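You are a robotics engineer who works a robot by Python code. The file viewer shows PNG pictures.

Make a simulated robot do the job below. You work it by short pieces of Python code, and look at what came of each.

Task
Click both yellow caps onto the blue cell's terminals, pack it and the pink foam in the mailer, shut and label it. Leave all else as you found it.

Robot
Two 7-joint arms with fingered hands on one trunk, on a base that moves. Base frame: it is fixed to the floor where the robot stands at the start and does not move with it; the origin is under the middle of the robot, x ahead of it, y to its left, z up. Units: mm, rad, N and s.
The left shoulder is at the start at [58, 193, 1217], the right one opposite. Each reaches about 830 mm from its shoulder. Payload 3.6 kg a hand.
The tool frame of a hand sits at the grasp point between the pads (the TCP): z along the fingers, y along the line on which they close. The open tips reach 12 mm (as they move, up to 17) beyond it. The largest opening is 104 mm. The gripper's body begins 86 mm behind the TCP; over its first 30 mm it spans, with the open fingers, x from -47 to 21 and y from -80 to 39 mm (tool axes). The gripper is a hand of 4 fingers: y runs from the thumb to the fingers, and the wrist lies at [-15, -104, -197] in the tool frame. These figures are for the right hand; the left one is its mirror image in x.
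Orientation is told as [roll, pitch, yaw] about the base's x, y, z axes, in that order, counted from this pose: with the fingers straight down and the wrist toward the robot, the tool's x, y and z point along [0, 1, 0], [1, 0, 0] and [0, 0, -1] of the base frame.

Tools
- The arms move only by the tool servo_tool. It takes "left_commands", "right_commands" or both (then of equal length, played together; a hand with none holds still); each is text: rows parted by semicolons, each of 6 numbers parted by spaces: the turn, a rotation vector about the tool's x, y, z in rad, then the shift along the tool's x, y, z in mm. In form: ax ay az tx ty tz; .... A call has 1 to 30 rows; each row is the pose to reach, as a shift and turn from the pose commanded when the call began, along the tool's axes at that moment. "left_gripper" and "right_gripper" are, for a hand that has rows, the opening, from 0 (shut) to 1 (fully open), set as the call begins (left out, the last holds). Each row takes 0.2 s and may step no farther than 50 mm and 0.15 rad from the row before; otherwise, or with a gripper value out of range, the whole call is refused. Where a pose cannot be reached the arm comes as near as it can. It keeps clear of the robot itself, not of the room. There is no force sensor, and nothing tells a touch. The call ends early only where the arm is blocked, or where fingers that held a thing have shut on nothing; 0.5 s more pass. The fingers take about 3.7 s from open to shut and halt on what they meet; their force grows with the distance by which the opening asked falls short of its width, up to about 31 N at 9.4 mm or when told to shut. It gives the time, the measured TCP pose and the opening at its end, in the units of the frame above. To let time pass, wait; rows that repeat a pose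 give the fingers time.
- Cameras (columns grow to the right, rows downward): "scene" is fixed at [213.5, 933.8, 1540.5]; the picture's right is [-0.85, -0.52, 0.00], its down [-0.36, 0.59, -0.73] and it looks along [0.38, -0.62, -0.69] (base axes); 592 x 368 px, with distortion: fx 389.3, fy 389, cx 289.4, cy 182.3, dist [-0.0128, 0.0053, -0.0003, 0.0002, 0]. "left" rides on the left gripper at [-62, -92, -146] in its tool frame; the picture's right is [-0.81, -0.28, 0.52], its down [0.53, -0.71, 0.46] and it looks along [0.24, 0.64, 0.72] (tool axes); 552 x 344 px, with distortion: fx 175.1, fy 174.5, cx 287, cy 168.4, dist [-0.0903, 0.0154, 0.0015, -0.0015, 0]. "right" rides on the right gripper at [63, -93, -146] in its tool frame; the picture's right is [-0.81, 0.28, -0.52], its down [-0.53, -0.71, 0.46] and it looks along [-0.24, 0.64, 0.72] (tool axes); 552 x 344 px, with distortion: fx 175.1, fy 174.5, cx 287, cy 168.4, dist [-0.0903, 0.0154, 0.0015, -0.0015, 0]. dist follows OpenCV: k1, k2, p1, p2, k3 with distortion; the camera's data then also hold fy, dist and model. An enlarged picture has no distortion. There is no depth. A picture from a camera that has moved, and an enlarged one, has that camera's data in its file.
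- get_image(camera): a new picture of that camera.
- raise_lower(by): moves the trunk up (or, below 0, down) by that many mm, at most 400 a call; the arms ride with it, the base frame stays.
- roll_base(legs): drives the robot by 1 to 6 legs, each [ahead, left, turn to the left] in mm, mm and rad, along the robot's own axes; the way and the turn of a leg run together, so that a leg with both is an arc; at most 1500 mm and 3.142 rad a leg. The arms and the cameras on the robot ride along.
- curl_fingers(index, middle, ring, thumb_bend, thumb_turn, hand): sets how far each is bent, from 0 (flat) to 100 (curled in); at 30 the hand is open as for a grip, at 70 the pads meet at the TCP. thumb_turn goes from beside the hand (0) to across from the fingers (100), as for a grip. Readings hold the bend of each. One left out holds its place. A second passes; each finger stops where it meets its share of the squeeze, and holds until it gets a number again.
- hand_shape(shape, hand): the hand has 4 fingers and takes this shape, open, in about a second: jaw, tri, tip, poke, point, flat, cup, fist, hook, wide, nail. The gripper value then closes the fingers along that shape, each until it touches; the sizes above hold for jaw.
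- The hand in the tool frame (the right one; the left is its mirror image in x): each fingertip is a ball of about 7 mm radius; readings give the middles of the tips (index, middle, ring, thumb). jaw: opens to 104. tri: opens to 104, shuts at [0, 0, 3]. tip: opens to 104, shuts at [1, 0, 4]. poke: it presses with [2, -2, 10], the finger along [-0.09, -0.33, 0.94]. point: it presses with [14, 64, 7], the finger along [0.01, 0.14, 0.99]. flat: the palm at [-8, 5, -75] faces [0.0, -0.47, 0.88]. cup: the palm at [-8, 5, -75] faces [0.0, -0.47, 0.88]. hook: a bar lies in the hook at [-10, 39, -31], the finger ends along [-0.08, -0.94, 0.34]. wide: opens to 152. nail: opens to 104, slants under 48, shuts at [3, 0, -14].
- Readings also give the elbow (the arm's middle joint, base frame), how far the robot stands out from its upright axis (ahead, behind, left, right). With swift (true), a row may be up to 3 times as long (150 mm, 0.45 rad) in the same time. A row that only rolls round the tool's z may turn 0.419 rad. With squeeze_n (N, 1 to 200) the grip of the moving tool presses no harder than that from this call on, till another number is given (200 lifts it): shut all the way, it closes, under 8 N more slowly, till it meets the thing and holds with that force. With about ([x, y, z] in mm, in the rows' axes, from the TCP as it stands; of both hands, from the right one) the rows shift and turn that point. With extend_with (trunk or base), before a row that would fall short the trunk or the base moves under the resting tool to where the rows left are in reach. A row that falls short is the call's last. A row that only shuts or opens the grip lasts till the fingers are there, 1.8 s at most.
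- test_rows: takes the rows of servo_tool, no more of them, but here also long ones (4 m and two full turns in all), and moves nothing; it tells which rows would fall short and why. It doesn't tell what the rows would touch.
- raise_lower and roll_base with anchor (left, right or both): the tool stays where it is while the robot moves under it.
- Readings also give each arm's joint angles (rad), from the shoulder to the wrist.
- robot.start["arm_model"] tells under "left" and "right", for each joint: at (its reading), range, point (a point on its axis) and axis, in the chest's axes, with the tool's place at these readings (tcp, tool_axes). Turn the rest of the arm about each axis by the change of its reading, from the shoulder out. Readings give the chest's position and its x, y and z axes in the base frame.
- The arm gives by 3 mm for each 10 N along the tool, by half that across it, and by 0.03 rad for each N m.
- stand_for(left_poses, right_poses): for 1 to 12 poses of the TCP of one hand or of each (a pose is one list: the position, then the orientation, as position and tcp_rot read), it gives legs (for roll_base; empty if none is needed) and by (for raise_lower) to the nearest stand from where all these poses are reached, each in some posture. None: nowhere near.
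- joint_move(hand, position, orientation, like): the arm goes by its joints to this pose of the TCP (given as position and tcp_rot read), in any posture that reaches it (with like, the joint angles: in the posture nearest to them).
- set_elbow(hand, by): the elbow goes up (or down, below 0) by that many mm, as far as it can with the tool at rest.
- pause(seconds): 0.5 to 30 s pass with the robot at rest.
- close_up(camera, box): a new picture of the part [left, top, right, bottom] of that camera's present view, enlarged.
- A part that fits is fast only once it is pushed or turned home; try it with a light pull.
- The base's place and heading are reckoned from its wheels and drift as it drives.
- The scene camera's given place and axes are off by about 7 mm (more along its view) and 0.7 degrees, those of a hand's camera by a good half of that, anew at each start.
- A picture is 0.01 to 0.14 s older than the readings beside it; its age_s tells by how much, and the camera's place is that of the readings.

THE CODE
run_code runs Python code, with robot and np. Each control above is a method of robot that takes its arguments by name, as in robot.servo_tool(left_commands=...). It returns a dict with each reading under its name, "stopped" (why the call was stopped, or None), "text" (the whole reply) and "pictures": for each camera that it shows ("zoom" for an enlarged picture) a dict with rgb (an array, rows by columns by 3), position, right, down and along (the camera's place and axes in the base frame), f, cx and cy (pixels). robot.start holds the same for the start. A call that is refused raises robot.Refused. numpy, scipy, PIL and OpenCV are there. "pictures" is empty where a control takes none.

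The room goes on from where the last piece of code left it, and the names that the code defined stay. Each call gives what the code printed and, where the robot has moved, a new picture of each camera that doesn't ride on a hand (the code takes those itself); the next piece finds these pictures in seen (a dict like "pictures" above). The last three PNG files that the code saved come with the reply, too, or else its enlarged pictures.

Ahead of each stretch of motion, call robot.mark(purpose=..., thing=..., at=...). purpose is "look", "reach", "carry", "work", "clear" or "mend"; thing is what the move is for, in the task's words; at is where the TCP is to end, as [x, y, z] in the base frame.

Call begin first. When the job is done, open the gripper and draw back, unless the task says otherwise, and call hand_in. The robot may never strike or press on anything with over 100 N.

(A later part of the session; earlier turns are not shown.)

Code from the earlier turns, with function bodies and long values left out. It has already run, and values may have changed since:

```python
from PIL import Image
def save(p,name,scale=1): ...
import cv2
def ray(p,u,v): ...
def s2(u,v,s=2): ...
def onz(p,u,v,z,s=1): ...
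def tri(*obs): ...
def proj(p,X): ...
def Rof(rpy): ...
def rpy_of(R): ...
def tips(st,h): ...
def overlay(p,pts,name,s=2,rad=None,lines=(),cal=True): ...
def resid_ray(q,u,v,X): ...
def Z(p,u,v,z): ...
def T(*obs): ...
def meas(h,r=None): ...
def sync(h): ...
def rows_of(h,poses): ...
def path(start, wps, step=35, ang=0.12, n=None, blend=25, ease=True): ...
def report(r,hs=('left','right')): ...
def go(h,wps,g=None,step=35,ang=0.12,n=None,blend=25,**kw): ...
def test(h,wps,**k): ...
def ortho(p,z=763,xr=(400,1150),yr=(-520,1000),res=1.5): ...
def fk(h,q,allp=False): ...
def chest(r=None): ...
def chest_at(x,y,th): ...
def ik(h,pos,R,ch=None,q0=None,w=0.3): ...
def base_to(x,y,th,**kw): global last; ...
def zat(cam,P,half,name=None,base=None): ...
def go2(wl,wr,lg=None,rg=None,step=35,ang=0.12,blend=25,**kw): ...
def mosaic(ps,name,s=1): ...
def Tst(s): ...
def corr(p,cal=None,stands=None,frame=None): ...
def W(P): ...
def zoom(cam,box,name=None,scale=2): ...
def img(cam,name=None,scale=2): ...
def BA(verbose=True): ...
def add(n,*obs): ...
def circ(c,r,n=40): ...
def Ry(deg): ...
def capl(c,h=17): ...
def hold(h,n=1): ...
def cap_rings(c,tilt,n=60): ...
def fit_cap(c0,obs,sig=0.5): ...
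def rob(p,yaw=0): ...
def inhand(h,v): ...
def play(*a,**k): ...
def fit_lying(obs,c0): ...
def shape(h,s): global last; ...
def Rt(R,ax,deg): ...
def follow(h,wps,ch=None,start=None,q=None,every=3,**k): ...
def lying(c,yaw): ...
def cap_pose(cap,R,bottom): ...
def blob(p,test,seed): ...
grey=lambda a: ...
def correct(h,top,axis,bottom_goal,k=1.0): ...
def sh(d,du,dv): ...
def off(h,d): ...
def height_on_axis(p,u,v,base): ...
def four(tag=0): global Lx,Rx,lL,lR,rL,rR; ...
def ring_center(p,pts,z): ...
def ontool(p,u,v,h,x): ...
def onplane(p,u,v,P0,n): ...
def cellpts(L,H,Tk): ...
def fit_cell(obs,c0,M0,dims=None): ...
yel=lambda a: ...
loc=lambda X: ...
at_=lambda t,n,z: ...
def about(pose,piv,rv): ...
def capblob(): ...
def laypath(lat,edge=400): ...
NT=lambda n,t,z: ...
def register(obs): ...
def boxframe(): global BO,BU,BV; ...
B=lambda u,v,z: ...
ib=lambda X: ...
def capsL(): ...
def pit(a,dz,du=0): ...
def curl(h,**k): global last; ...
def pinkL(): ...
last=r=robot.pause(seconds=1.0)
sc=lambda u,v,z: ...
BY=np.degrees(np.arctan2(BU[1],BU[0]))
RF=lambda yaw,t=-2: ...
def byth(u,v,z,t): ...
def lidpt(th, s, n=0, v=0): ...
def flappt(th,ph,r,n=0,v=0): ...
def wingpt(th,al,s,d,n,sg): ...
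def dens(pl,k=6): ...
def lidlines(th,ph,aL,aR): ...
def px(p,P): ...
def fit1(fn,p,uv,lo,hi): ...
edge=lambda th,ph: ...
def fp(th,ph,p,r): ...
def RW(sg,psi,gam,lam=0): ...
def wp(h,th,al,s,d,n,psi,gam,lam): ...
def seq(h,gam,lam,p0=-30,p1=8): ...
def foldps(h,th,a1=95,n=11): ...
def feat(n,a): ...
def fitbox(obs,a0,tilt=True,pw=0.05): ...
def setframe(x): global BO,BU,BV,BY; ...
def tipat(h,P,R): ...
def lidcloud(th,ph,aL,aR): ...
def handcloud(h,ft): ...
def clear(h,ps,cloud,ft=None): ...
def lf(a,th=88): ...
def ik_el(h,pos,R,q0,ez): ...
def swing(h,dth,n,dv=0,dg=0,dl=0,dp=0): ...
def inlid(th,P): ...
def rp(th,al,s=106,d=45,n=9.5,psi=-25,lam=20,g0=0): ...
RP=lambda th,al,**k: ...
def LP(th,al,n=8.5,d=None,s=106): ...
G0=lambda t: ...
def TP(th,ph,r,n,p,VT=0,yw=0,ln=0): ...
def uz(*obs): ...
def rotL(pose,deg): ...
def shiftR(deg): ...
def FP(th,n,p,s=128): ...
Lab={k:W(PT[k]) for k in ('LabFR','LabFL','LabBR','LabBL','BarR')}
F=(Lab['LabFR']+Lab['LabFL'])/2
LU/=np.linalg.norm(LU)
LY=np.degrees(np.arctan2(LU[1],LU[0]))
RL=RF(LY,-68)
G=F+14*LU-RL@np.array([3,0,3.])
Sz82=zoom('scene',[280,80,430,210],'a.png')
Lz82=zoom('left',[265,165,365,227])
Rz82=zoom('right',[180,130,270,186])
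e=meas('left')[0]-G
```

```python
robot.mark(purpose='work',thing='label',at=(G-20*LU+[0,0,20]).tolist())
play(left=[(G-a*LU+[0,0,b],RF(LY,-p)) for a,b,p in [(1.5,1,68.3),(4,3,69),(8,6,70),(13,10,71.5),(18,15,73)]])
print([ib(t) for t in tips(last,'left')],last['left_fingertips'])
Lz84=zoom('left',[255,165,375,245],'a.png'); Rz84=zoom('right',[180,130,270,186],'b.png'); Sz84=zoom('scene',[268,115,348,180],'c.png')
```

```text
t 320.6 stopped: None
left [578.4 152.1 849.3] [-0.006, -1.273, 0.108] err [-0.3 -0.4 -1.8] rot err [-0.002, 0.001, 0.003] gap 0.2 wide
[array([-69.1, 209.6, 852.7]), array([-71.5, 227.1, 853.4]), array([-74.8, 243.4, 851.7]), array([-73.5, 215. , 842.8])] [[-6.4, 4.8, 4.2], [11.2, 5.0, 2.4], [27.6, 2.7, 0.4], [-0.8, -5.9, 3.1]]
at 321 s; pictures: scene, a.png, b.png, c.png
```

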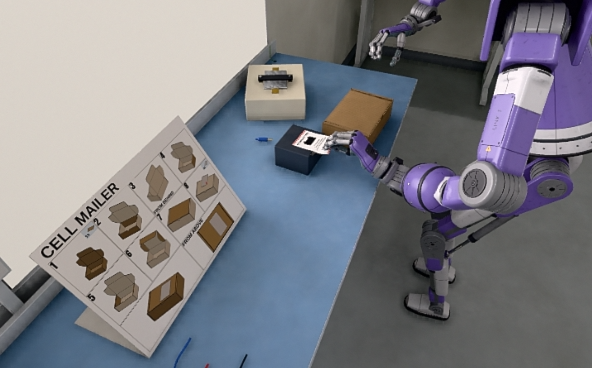

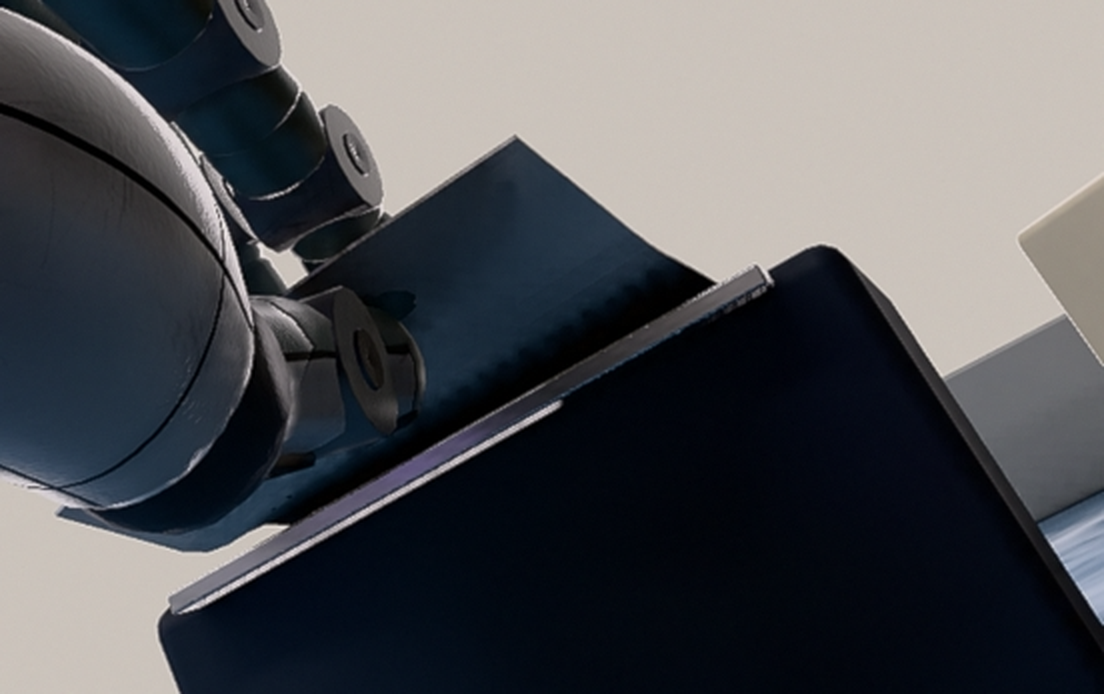

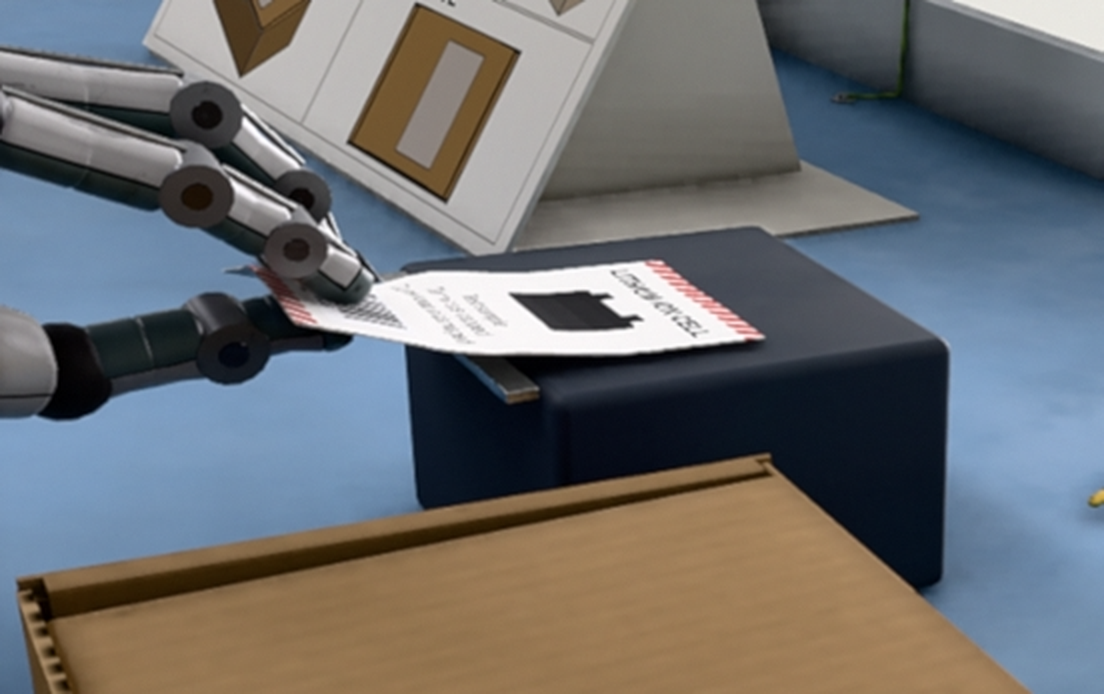

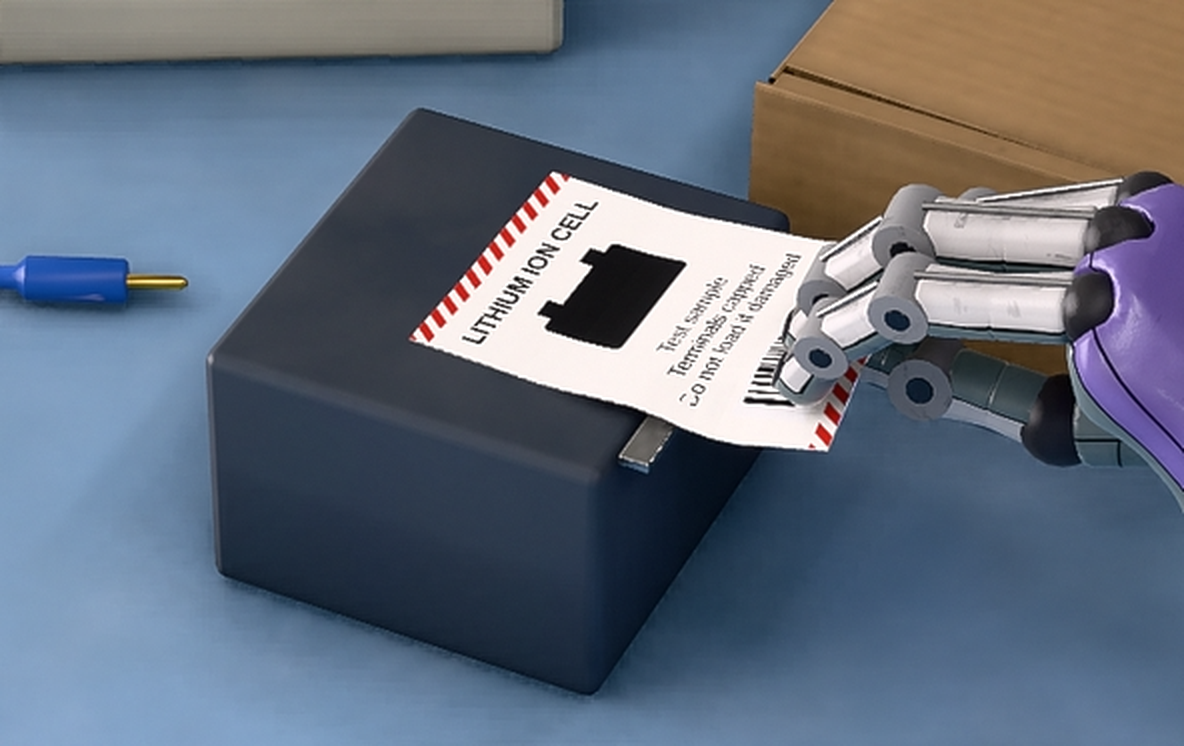

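```python
R9=RF(BY,-82)
w=[(G-40*LU+[0,0,60],RF(LY,-78)),(B(-105,170,938),RF(LY,-82)),(B(-118,-3,936),R9)]
assert test('left',w,step=22)['text'].startswith('every row')
robot.mark(purpose='carry',thing='label',at=B(-120,-3,852).tolist())
go('left',w,step=22)
print([ib(t) for t in tips(last,'left')],last['left_fingertips'])
L85=img('left','a.png'); R85=img('right','b.png'); Sz85=zoom('scene',[300,50,440,165],'c.png')
```

```text
every row is in reach
left fingertips at the last pose, as now bent (base frame): [[553.0, -75.0, 940.0], [551.0, -58.0, 940.0], [547.0, -42.0, 939.0], [550.0, -69.0, 929.0]]
t 324.0 stopped: None
left [548.2 -68.6 935.4] [-0.007, -1.434, 0.073] err [-0.5  0.3 -0.6] rot err [-0.001, -0.003, 0.005] gap 0.2 wide
[array([-113.7,   -9. ,  939.6]), array([-113.6,    7.2,  940.3]), array([-117.9,   24.9,  938. ]), array([-116.2,   -3.5,  929.1])] [[-6.4, 4.8, 4.2], [9.8, 5.5, 4.2], [27.6, 2.7, 0.4], [-0.8, -5.9, 3.1]]
at 324 s; pictures: scene, a.png, b.png, c.png
```

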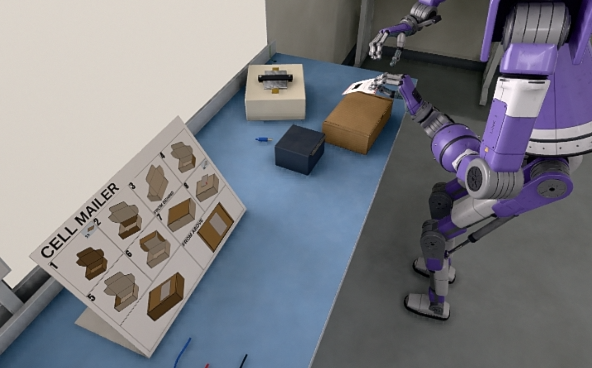

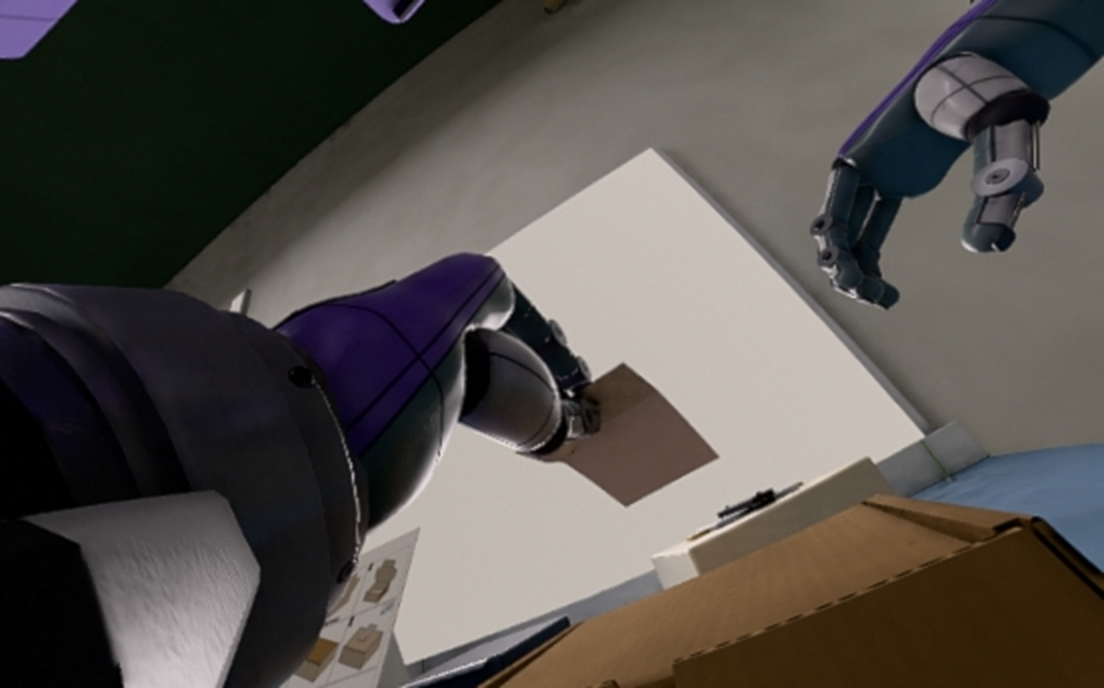

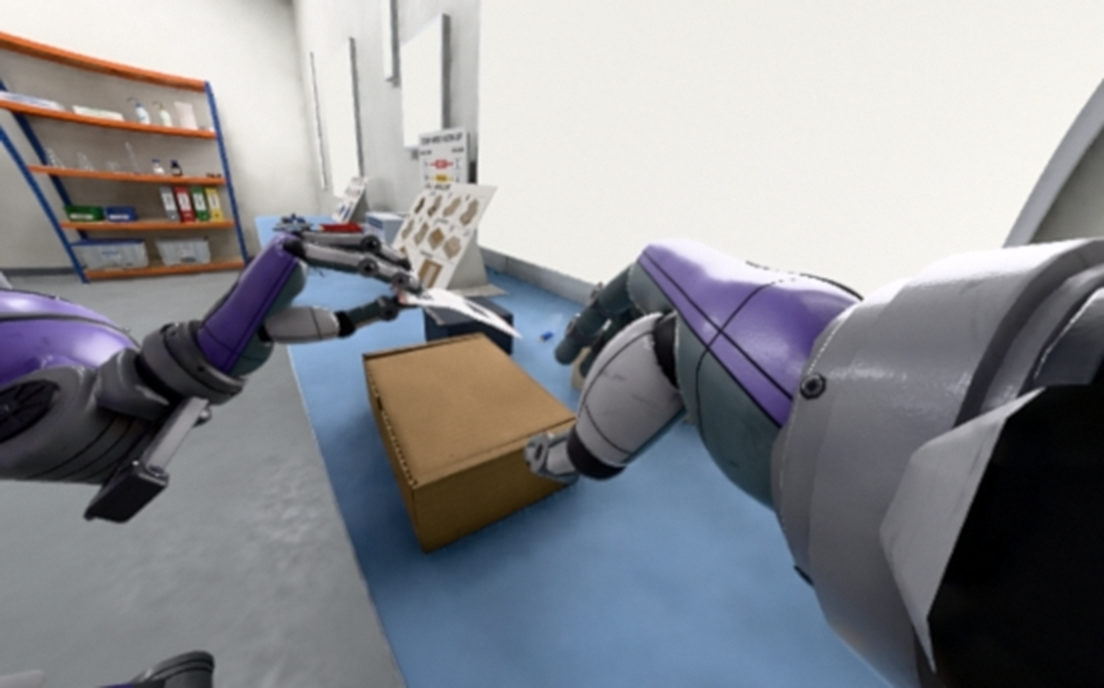

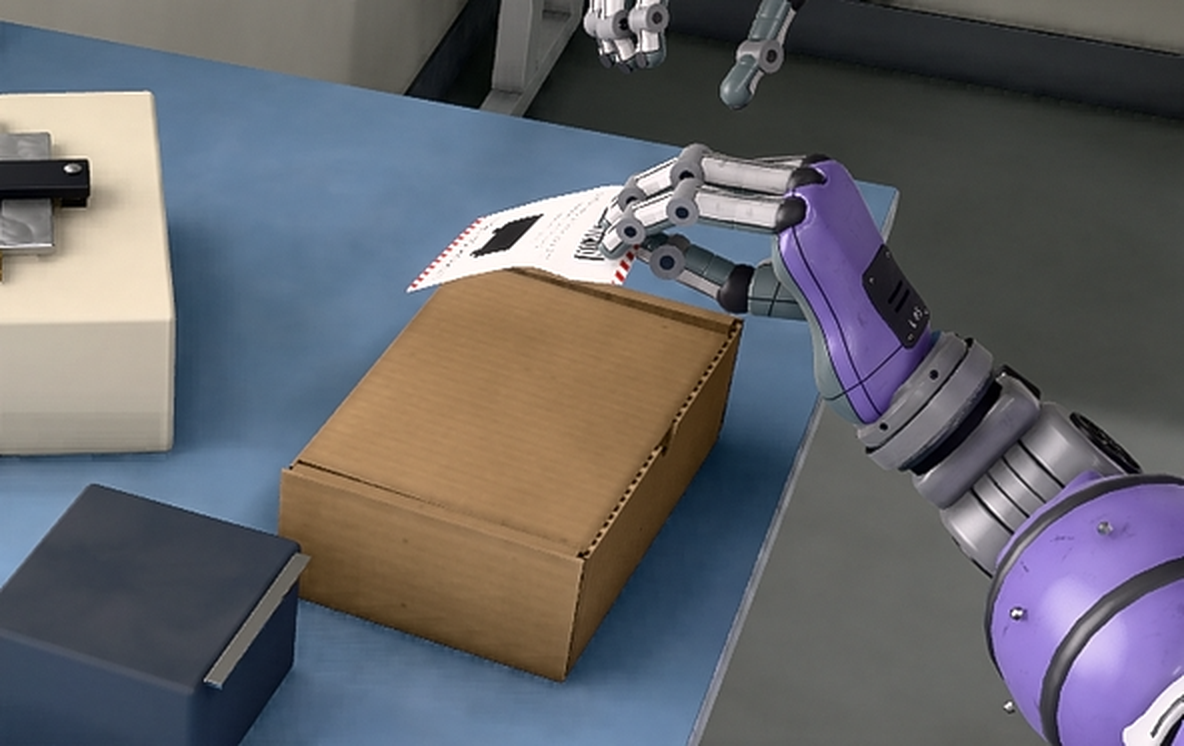

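```python
Lz85=zoom('left',[250,165,380,260],'a.png'); Sh2=zoom('scene',[188,196,244,256],'b.png'); Rz85=zoom('right',[180,125,280,187],'c.png')
for n,o in {'BR':((L85,720,457),(Sz85,481,218),(R85,521,336)),'BL':((L85,627,506),(Sz85,406,291))}.items():
    X,e=T(*o); print(n,ib(X),e)
```

```text
BR [-30.4 -44.8 894.9] [3.7, 0.8, 3.8]
BL [-21.8  28.9 891.3] [0.3, 0.3]
at 324 s; pictures: a.png, b.png, c.png
```

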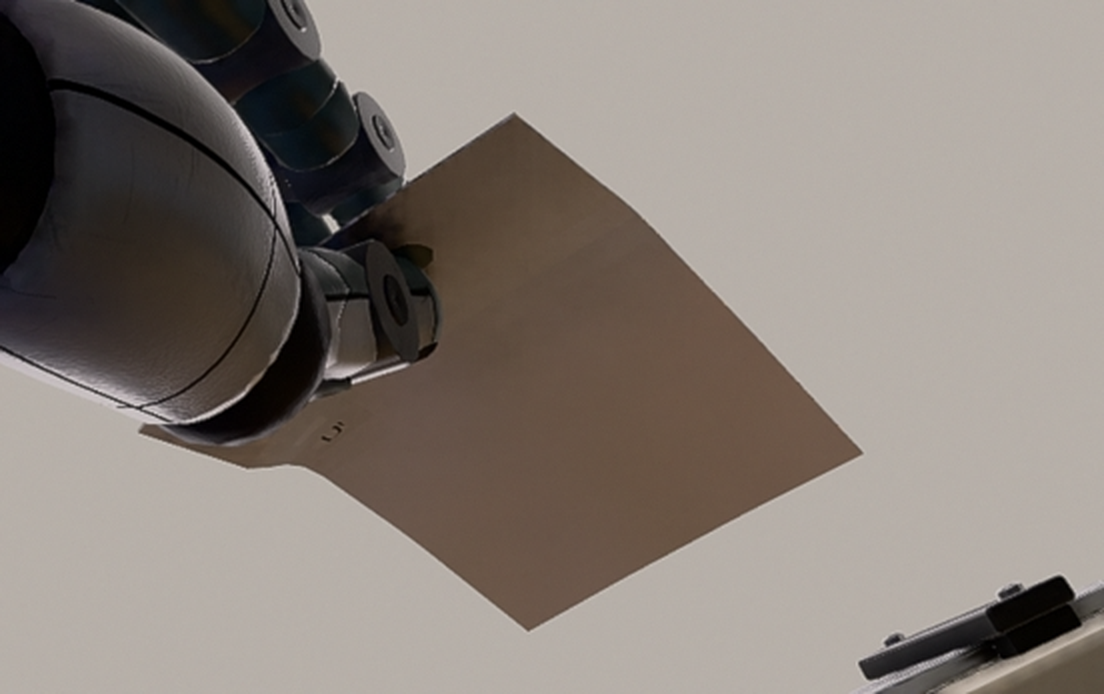

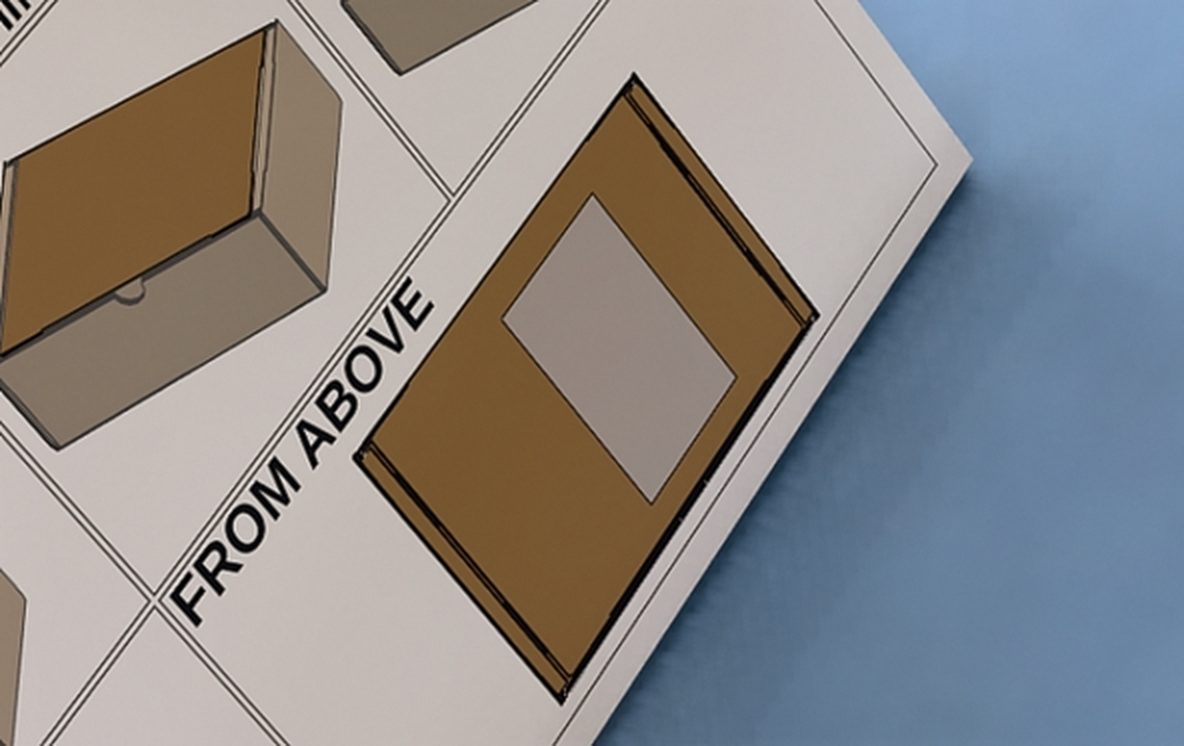

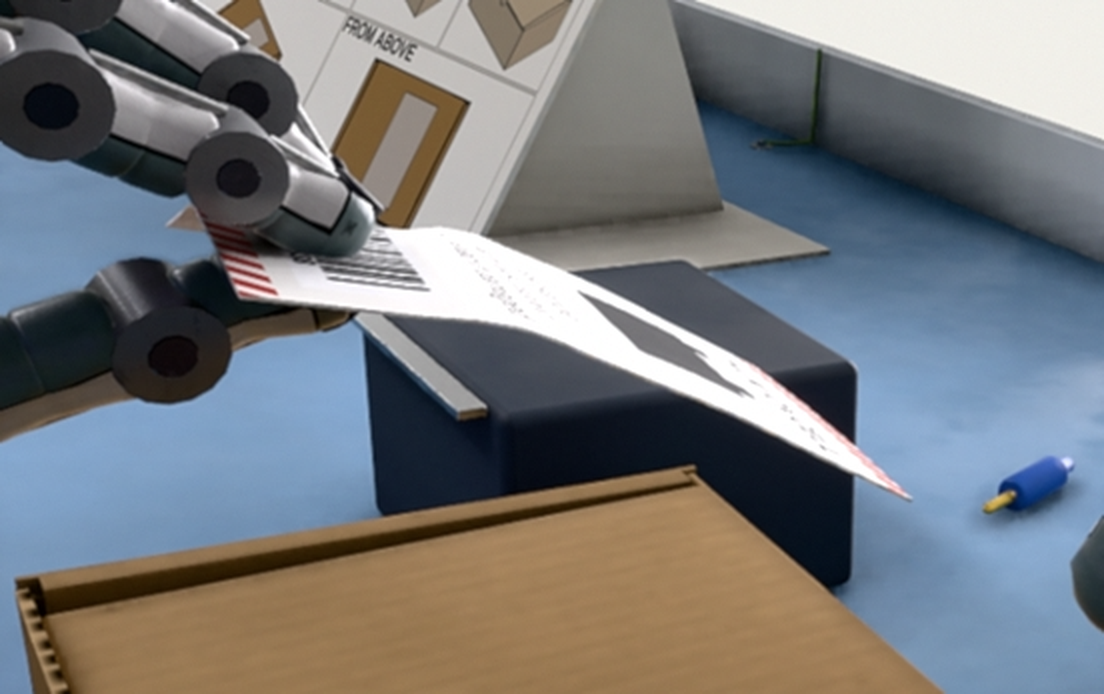

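```python
Hh=cv2.getPerspectiveTransform(np.float32([[355,457],[634,75],[818,316],[562,702]]),np.float32([[0,114],[0,-114],[-153,-114],[-153,114]]))
lp=cv2.perspectiveTransform(np.float32([[[502,319],[593,193],[737,377],[651,504],[681,521],[707,482]]]),Hh)[0]; print(lp,lp[:4].mean(0))
for n,o in {'BR':((Lz85,864,454),(Sz85,481,218)),'BR2':((Rz85,913,499),(Sz85,481,218)),'BR3':((Rz85,913,499),(Lz85,864,454)),'BL':((Lz85,529,631),(Sz85,406,291)),'FR':((Lz85,515,113),(Rz85,240,298)),'FL':((Lz85,138,431),(Sz85,621,286))}.items():
    X,e=T(*o); print(n,ib(X),e)
Hw=cv2.getPerspectiveTransform(np.float32([[355,457],[634,75],[818,316],[562,702]])/2,np.float32([[100,100],[784,100],[784,559],[100,559]]))
Image.fromarray(cv2.warpPerspective(Sh2['rgb'],Hw,(884,660),flags=cv2.INTER_CUBIC)).save('a.png')
zoom('scene',[140,265,195,325],'b.png'); zoom('scene',[185,155,235,210],'c.png');
```

```text
[[ -18.3   17.7]
 [ -18.3  -58.4]
 [-134.7  -58.5]
 [-134.4   17.9]
 [-152.5   11.4]
 [-152.6  -11.7]] [-76.4 -20.3]
BR [-28.4 -47.5 892.3] [0.6, 0.6]
BR2 [-29.3 -45.2 894.5] [0.1, 0.1]
BR3 [-29.1 -46.4 893.2] [1.7, 1.7]
BL [-22.   29.4 890.8] [0.4, 0.4]
FR [-131.7  -38.5  939.6] [0.5, 0.5]
FL [-127.    37.1  928.6] [0.6, 0.6]
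at 324 s; pictures: a.png, b.png, c.png
```

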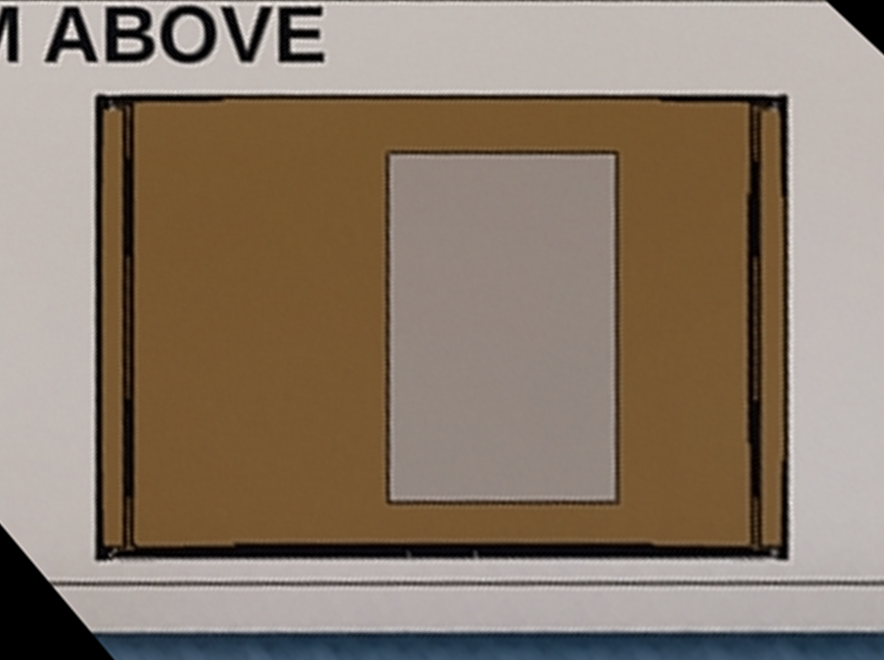

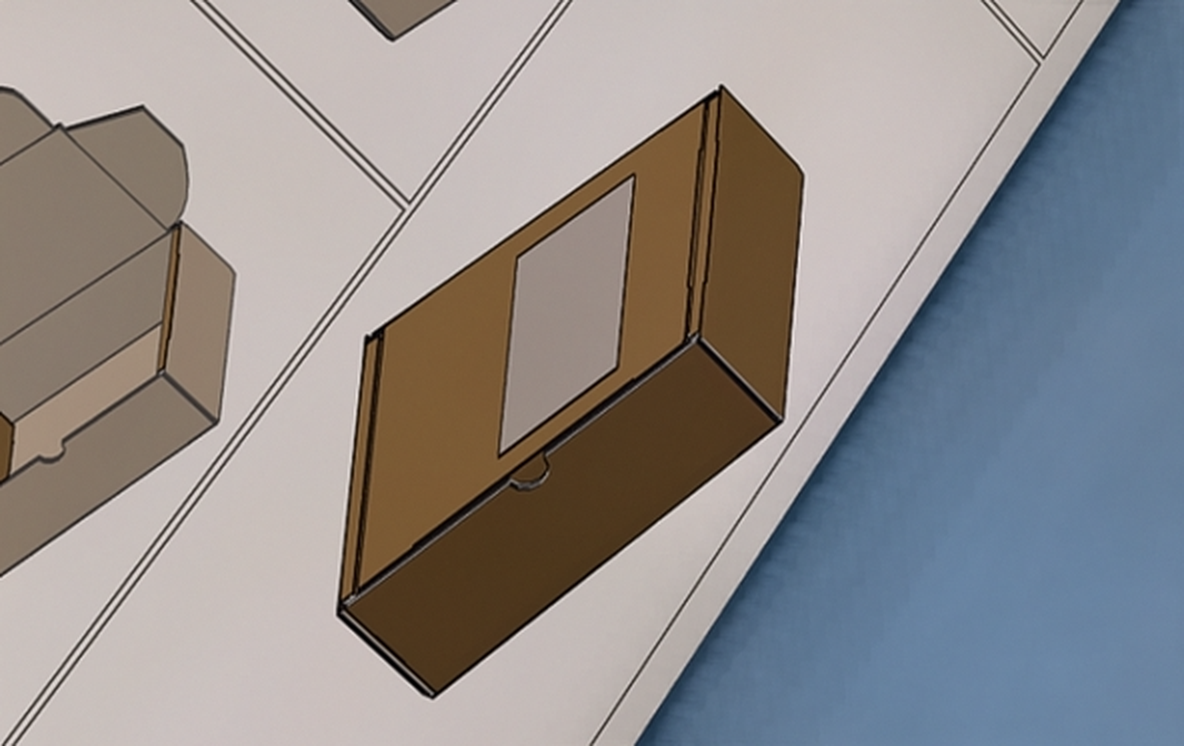

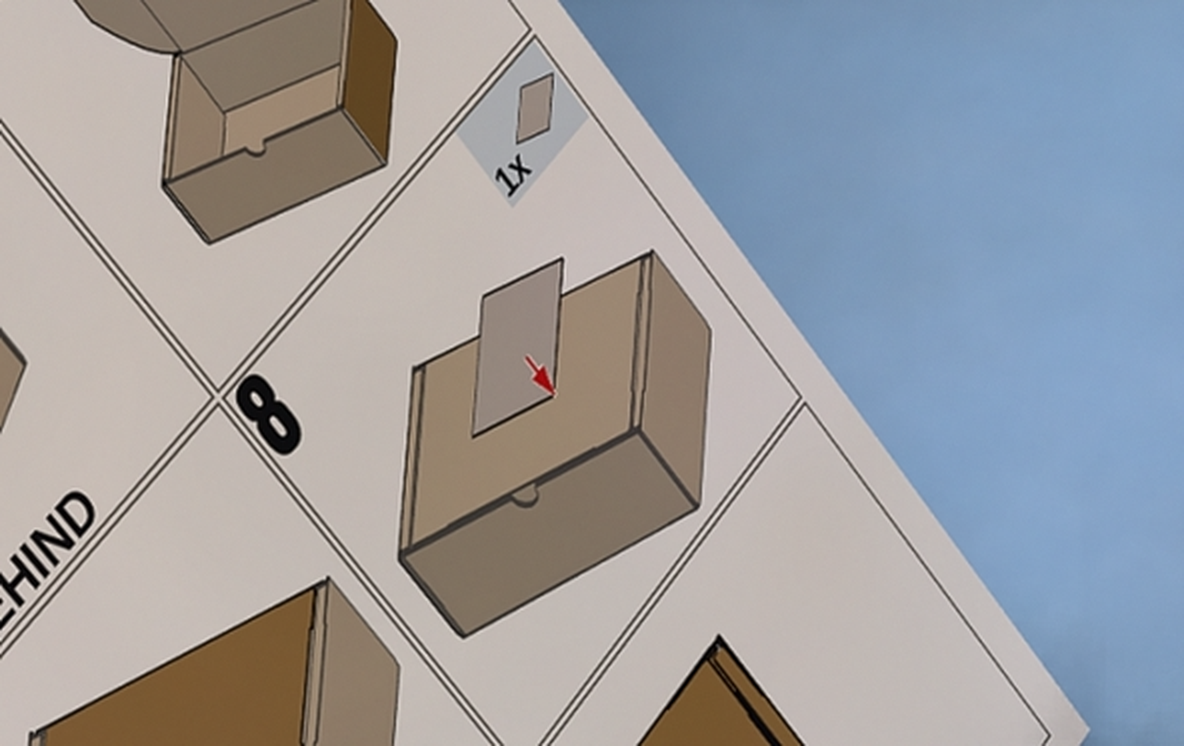

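```python
ob=[('FLt',Sz85,582,559),('FLb',Sz85,564,682),('BLt',Sz85,281,471),('FRt',Sz85,744,321),('FRb',R85,424,554),('FRt',R85,414,487),('FLt',R85,362,354),('BLt',Rz85,694,466),('FLt',Rz85,17,579),('BRt',L85,876,494),('FRt',L85,1040,517)]
x=fitbox(ob,[0,90,90,90],False)
p_,R_=meas('left'); farT=R_.T@(B(-25.3,-8.7,891.7)-p_); print(farT)
YL=BY+4.7+0.3; R10=RF(YL,-82); touch=B(-19.5,-20.3,833.6)-R10@farT; print(ib(touch))
lay=[(touch,R10),(B(ib(touch)[0]-4,ib(touch)[1],866),RF(YL,-72)),(B(-118.5,ib(touch)[1],856),RF(YL,-60))]
test('left',[(touch+[0,0,9],R10)]+lay)
for yw in (70,90):
  for p in (0,10):
    RR=RF(BY+yw,-p); print(yw,p); test('right',[(B(-60,-110,915),RR),(B(-54,-20,890),RR),(B(-54,-20,840),RR)])
```

```text
shift [-1.6 -2.3 -0. ] rot [ 0.  -0.  -0.2] th,ph,aL,aR [ 0. 90. 90. 90.] res [1.8 1.1 3.2 2.1 4.1 2.9 2.  2.5 1.6 1.6 7. ]
[ -6.4 -30.6  98.3]
[-112.8  -22.   877.6]
every row is in reach
left fingertips at the last pose, as now bent (base frame): [[556.0, -93.0, 858.0], [554.0, -77.0, 859.0], [546.0, -61.0, 858.0], [548.0, -88.0, 849.0]]
70 0
right hand would fall short: row 13 (row 13: joint 1, 2 at its end (1 is at the shoulder); short by 7.0 mm and 0.0 rad; another posture of the arm reaches the last pose; with extend_with the robot looks for a place from which the rows are in reach)
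right fingertips at the last pose, as now bent (base frame): [[617.0, -52.0, 836.0], [633.0, -57.0, 836.0], [648.0, -61.0, 840.0], [606.0, -110.0, 837.0]]
70 10
every row is in reach
right fingertips at the last pose, as now bent (base frame): [[617.0, -52.0, 841.0], [633.0, -57.0, 841.0], [648.0, -61.0, 845.0], [606.0, -109.0, 832.0]]
90 0
right hand would fall short: row 14 (row 14: joint 1, 2 at its end (1 is at the shoulder); short by 18.0 mm and 0.0 rad; another posture of the arm reaches the last pose; with extend_with the robot looks for a place from which the rows are in reach)
right fingertips at the last pose, as now bent (base frame): [[606.0, -53.0, 836.0], [623.0, -52.0, 836.0], [639.0, -50.0, 840.0], [616.0, -112.0, 837.0]]
90 10
every row is in reach
right fingertips at the last pose, as now bent (base frame): [[606.0, -53.0, 841.0], [623.0, -52.0, 841.0], [639.0, -50.0, 845.0], [616.0, -111.0, 832.0]]
at 324 s; pictures: scene
```

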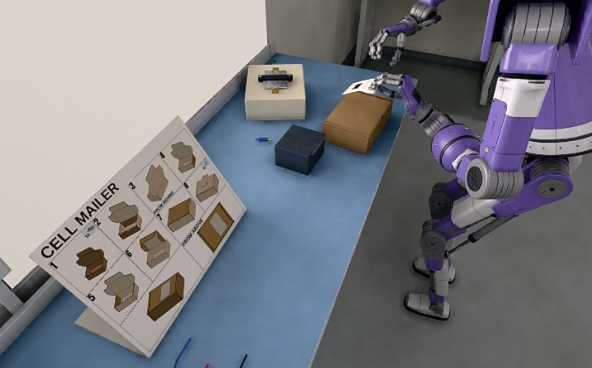

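```python
cs=np.array([ib(Z(Sz82,*uv,834)) for uv in [(403,243),(568,47),(812,112),(671,323)]]); print(cs,cs.mean(0))
robot.mark(purpose='carry',thing='label',at=lay[-1][0].tolist())
go('left',[(touch+[0,0,20],R10),(touch+[0,0,7.5],R10)],step=12,blend=6)
Lz86=zoom('left',[250,165,380,260],'a.png'); Rz86=zoom('right',[170,140,300,250],'b.png'); Sz86=zoom('scene',[318,80,402,140],'c.png')
```

```text
[[   0.4  114.2  834. ]
 [   0.1 -114.   834. ]
 [-151.2 -112.5  834. ]
 [-150.7  113.3  834. ]] [-75.3   0.3 834. ]
t 325.4 stopped: None
left [554.5 -87.2 884.8] [-0.032, -1.429, 0.188] err [-0.6  0.4 -0.3] rot err [-0.005, 0.001, 0.008] gap 0.2 wide
at 325 s; pictures: scene, a.png, b.png, c.png
```

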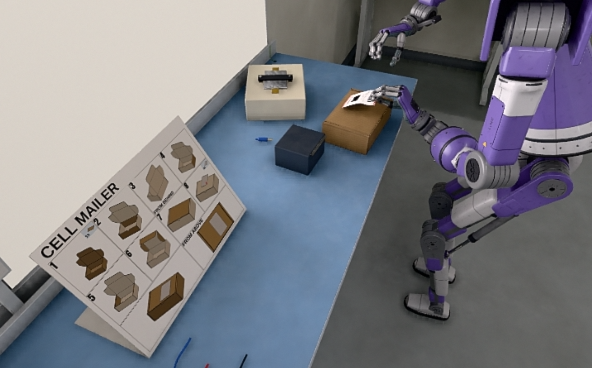

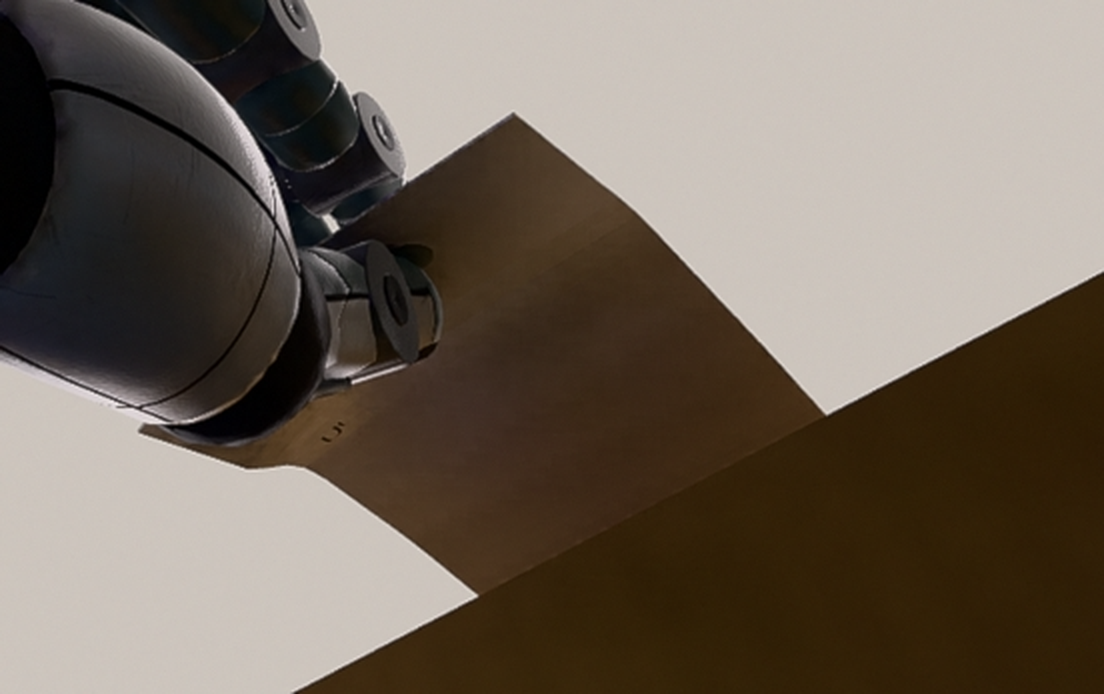

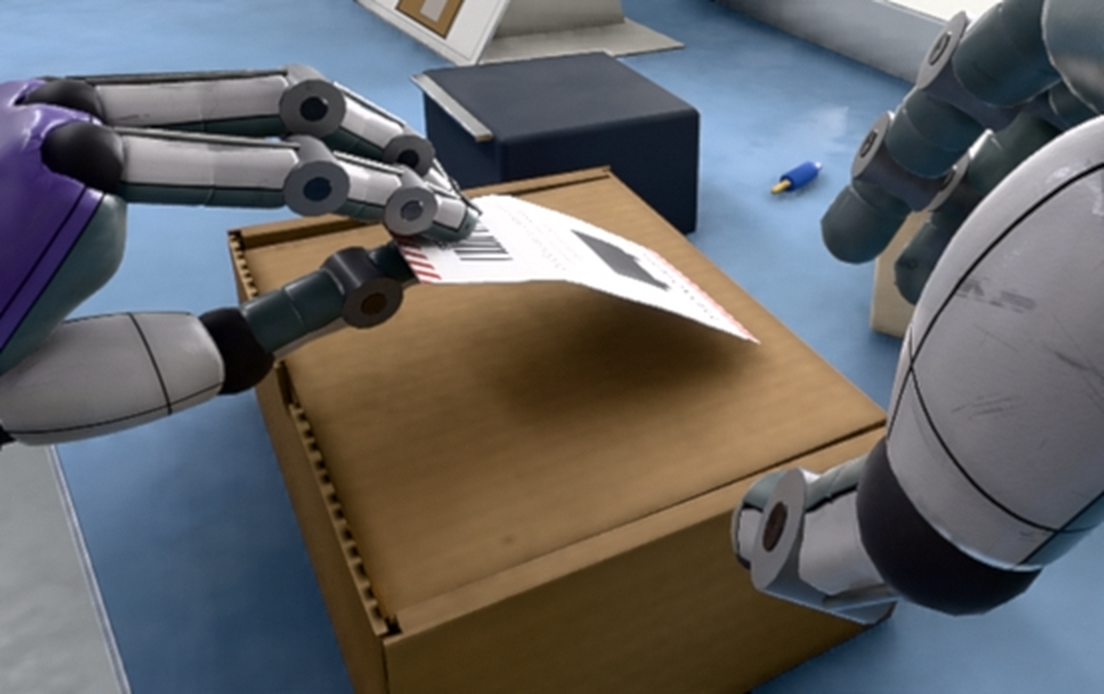

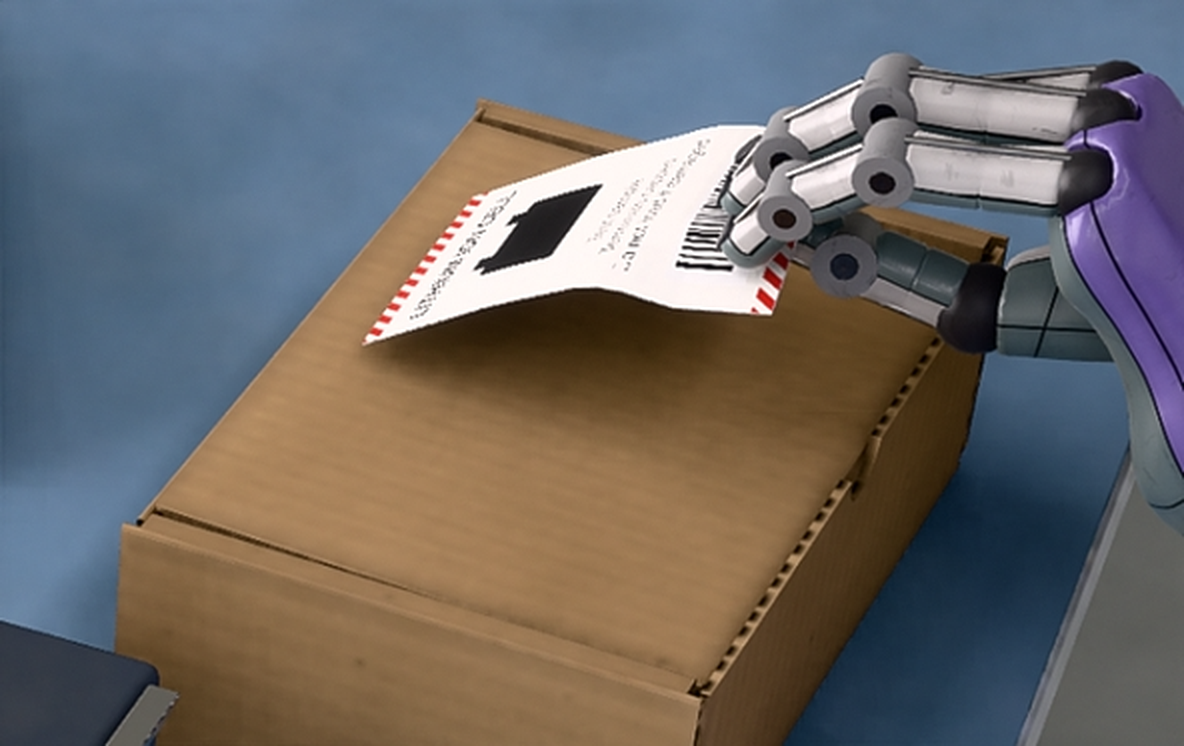

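```python
for n,o in {'BR':((Rz86,761,344),(Sz86,475,194)),'BL':((Rz86,655,250),(Sz86,362,345)),'FR':((Lz86,515,113),(Rz86,417,282)),'FL':((Lz86,138,431),(Sz86,772,316))}.items():
    X,e=T(*o); print(n,ib(X),e)
print(ib(Z(Sz86,475,194,842)),ib(Z(Sz86,362,345,840.5)))
print([ib(Z(Sz86,*uv,834)) for uv in [(121,526),(479,99),(1009,239),(700,699)]])
print('lid corners',[ib(T(*o)[0]) for o in [((Sz86,121,526),(Rz86,610,167)),((Sz86,1009,239),(Rz86,385,639)),((Sz86,700,699),(Rz86,227,231))]])
```

```text
BR [-22.1 -56.9 841.4] [0.1, 0.1]
BL [-23.   21.  839.9] [0.4, 0.4]
FR [-125.   -56.3  888.6] [0.9, 0.9]
FL [-127.1   18.   877.7] [0.2, 0.2]
[-22.3 -56.1 842. ] [-23.8  22.2 840.5]
[array([  0.1, 114.5, 834. ]), array([   0.1, -114.8,  834. ]), array([-151.5, -113.9,  834. ]), array([-150.7,  113.6,  834. ])]
lid corners [array([ -0.1, 115.2, 834.6]), array([-151.3, -113.2,  834.5]), array([-151.5,  114.2,  834.3])]
at 325 s; pictures: none, as the robot has not moved
```

```python
YL2=YL-0.6; vv=-22-1.1
ps=[(B(u,vv,z),RF(YL2,-p)) for u,z,p in [(-109.8,883,82),(-109.5,879.5,82),(-109.8,876.5,81.5),(-112.5,872,78),(-114.6,867,73),(-115.4,862,68),(-115.5,857.5,62.5),(-115.3,854,58)]]
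robot.mark(purpose='carry',thing='label',at=ps[-1][0].tolist())
play(left=ps)
print([ib(t) for t in tips(last,'left')])
Lz87=zoom('left',[250,150,400,260],'a.png'); Rz87=zoom('right',[170,140,300,250],'b.png'); Sz87=zoom('scene',[318,80,402,140],'c.png')
```

```text
t 327.6 stopped: None
left [552.  -88.2 853.6] [-0.004, -1.011, 0.14] err [-0.7  0.6 -0.4] rot err [-0.002, 0.001, -0.002] gap 0.2 wide
[array([-109.4,  -28.4,  855.5]), array([-110.2,  -12.2,  856. ]), array([-116.2,    5.2,  855.6]), array([-116.4,  -23.3,  847. ])]
at 328 s; pictures: scene, a.png, b.png, c.png
```

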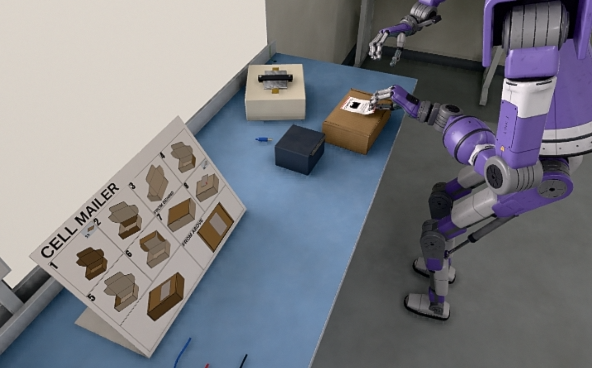

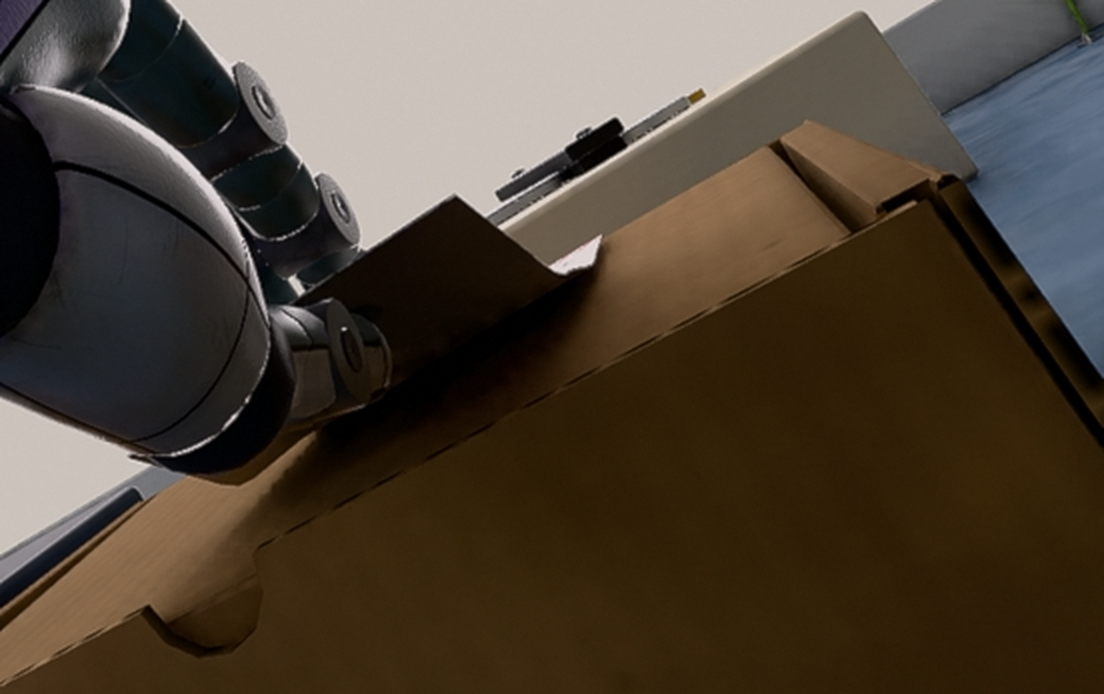

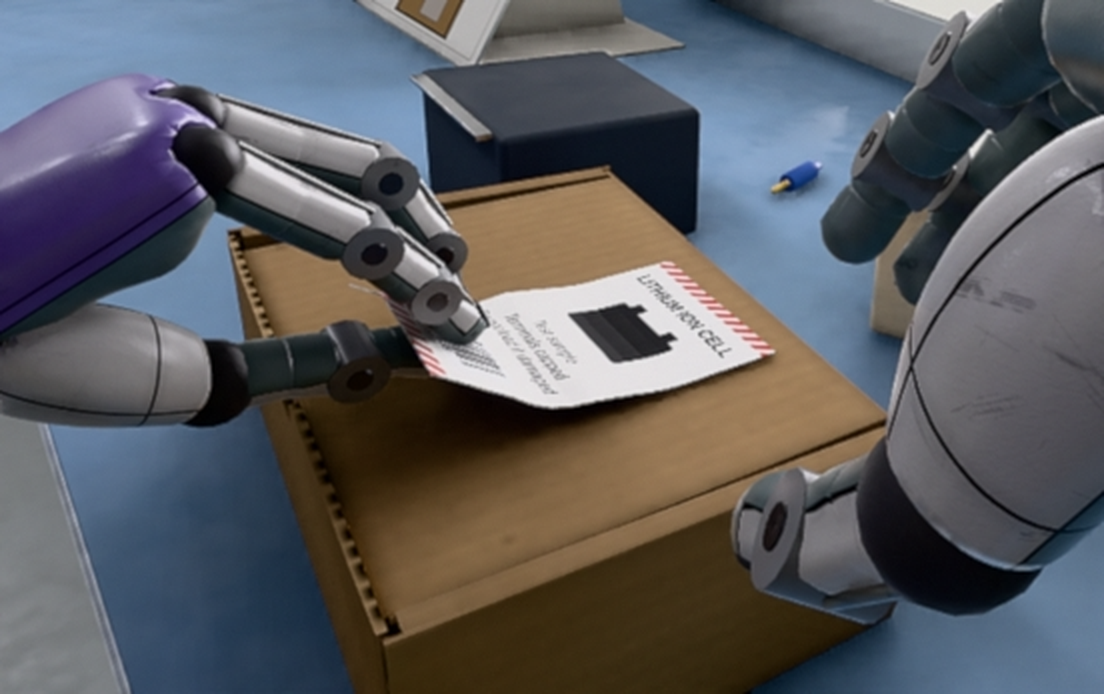

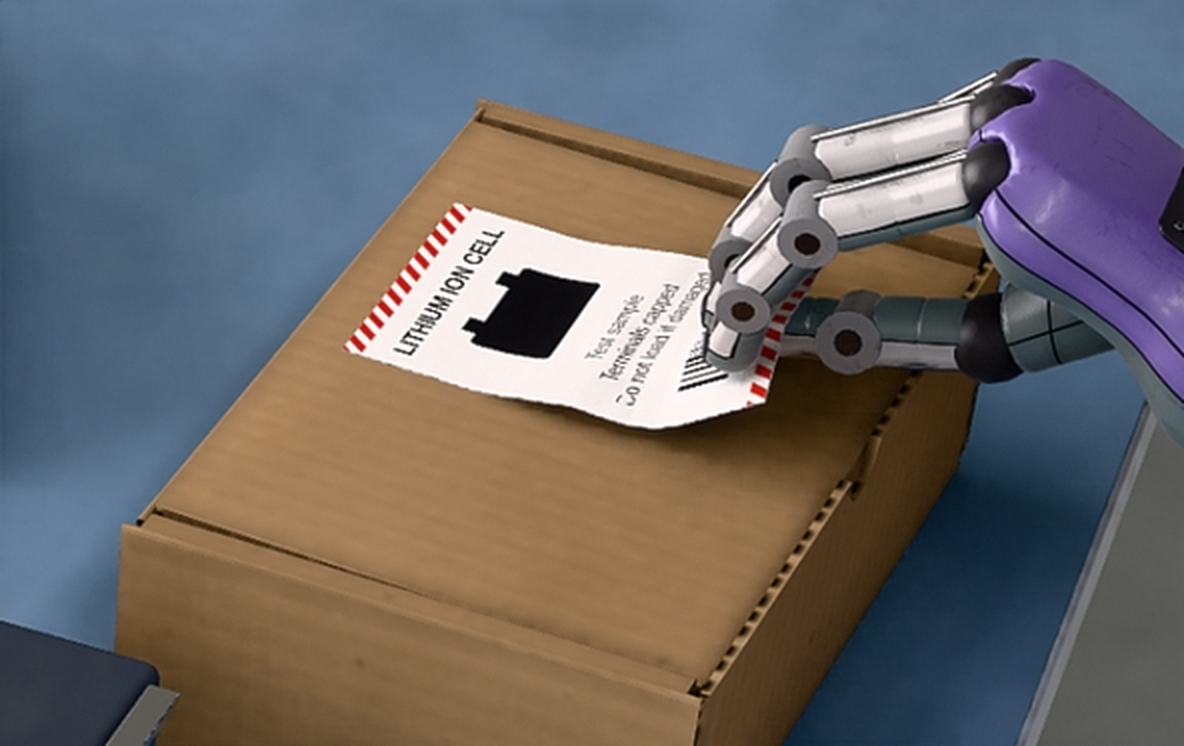

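```python
for n,o in {'BR':((Rz87,776,352),(Sz87,456,202),(Lz87,601,234)),'BL':((Rz87,670,261),(Sz87,343,349))}.items():
    X,e=T(*o); print(n,ib(X),e)
print(ib(Z(Sz87,456,202,834)),ib(Z(Sz87,343,349,834)))
print('lid hinge corners',ib(T((Sz87,156,511),(Rz87,612,177))[0]),ib(T((Sz87,475,121),(Lz87,769,145))[0]),'spot',ib(T((Rz87,507,539),(Lz87,770,246))[0]))
Sz88=zoom('scene',[336,90,376,115],'a.png'); Rz88=zoom('right',[215,170,275,210],'b.png')
```

```text
BR [-16.5 -57.8 836.4] [0.5, 0.5, 0.8]
BL [-17.4  18.6 835.2] [0.0, 0.0]
[-15.  -62.5 834. ] [-16.7  16.8 834. ]
lid hinge corners [ -4.2 104.3 834.1] [  -3.3 -103.7  833.4] spot [-117.6  -93.3  831. ]
at 328 s; pictures: a.png, b.png
```

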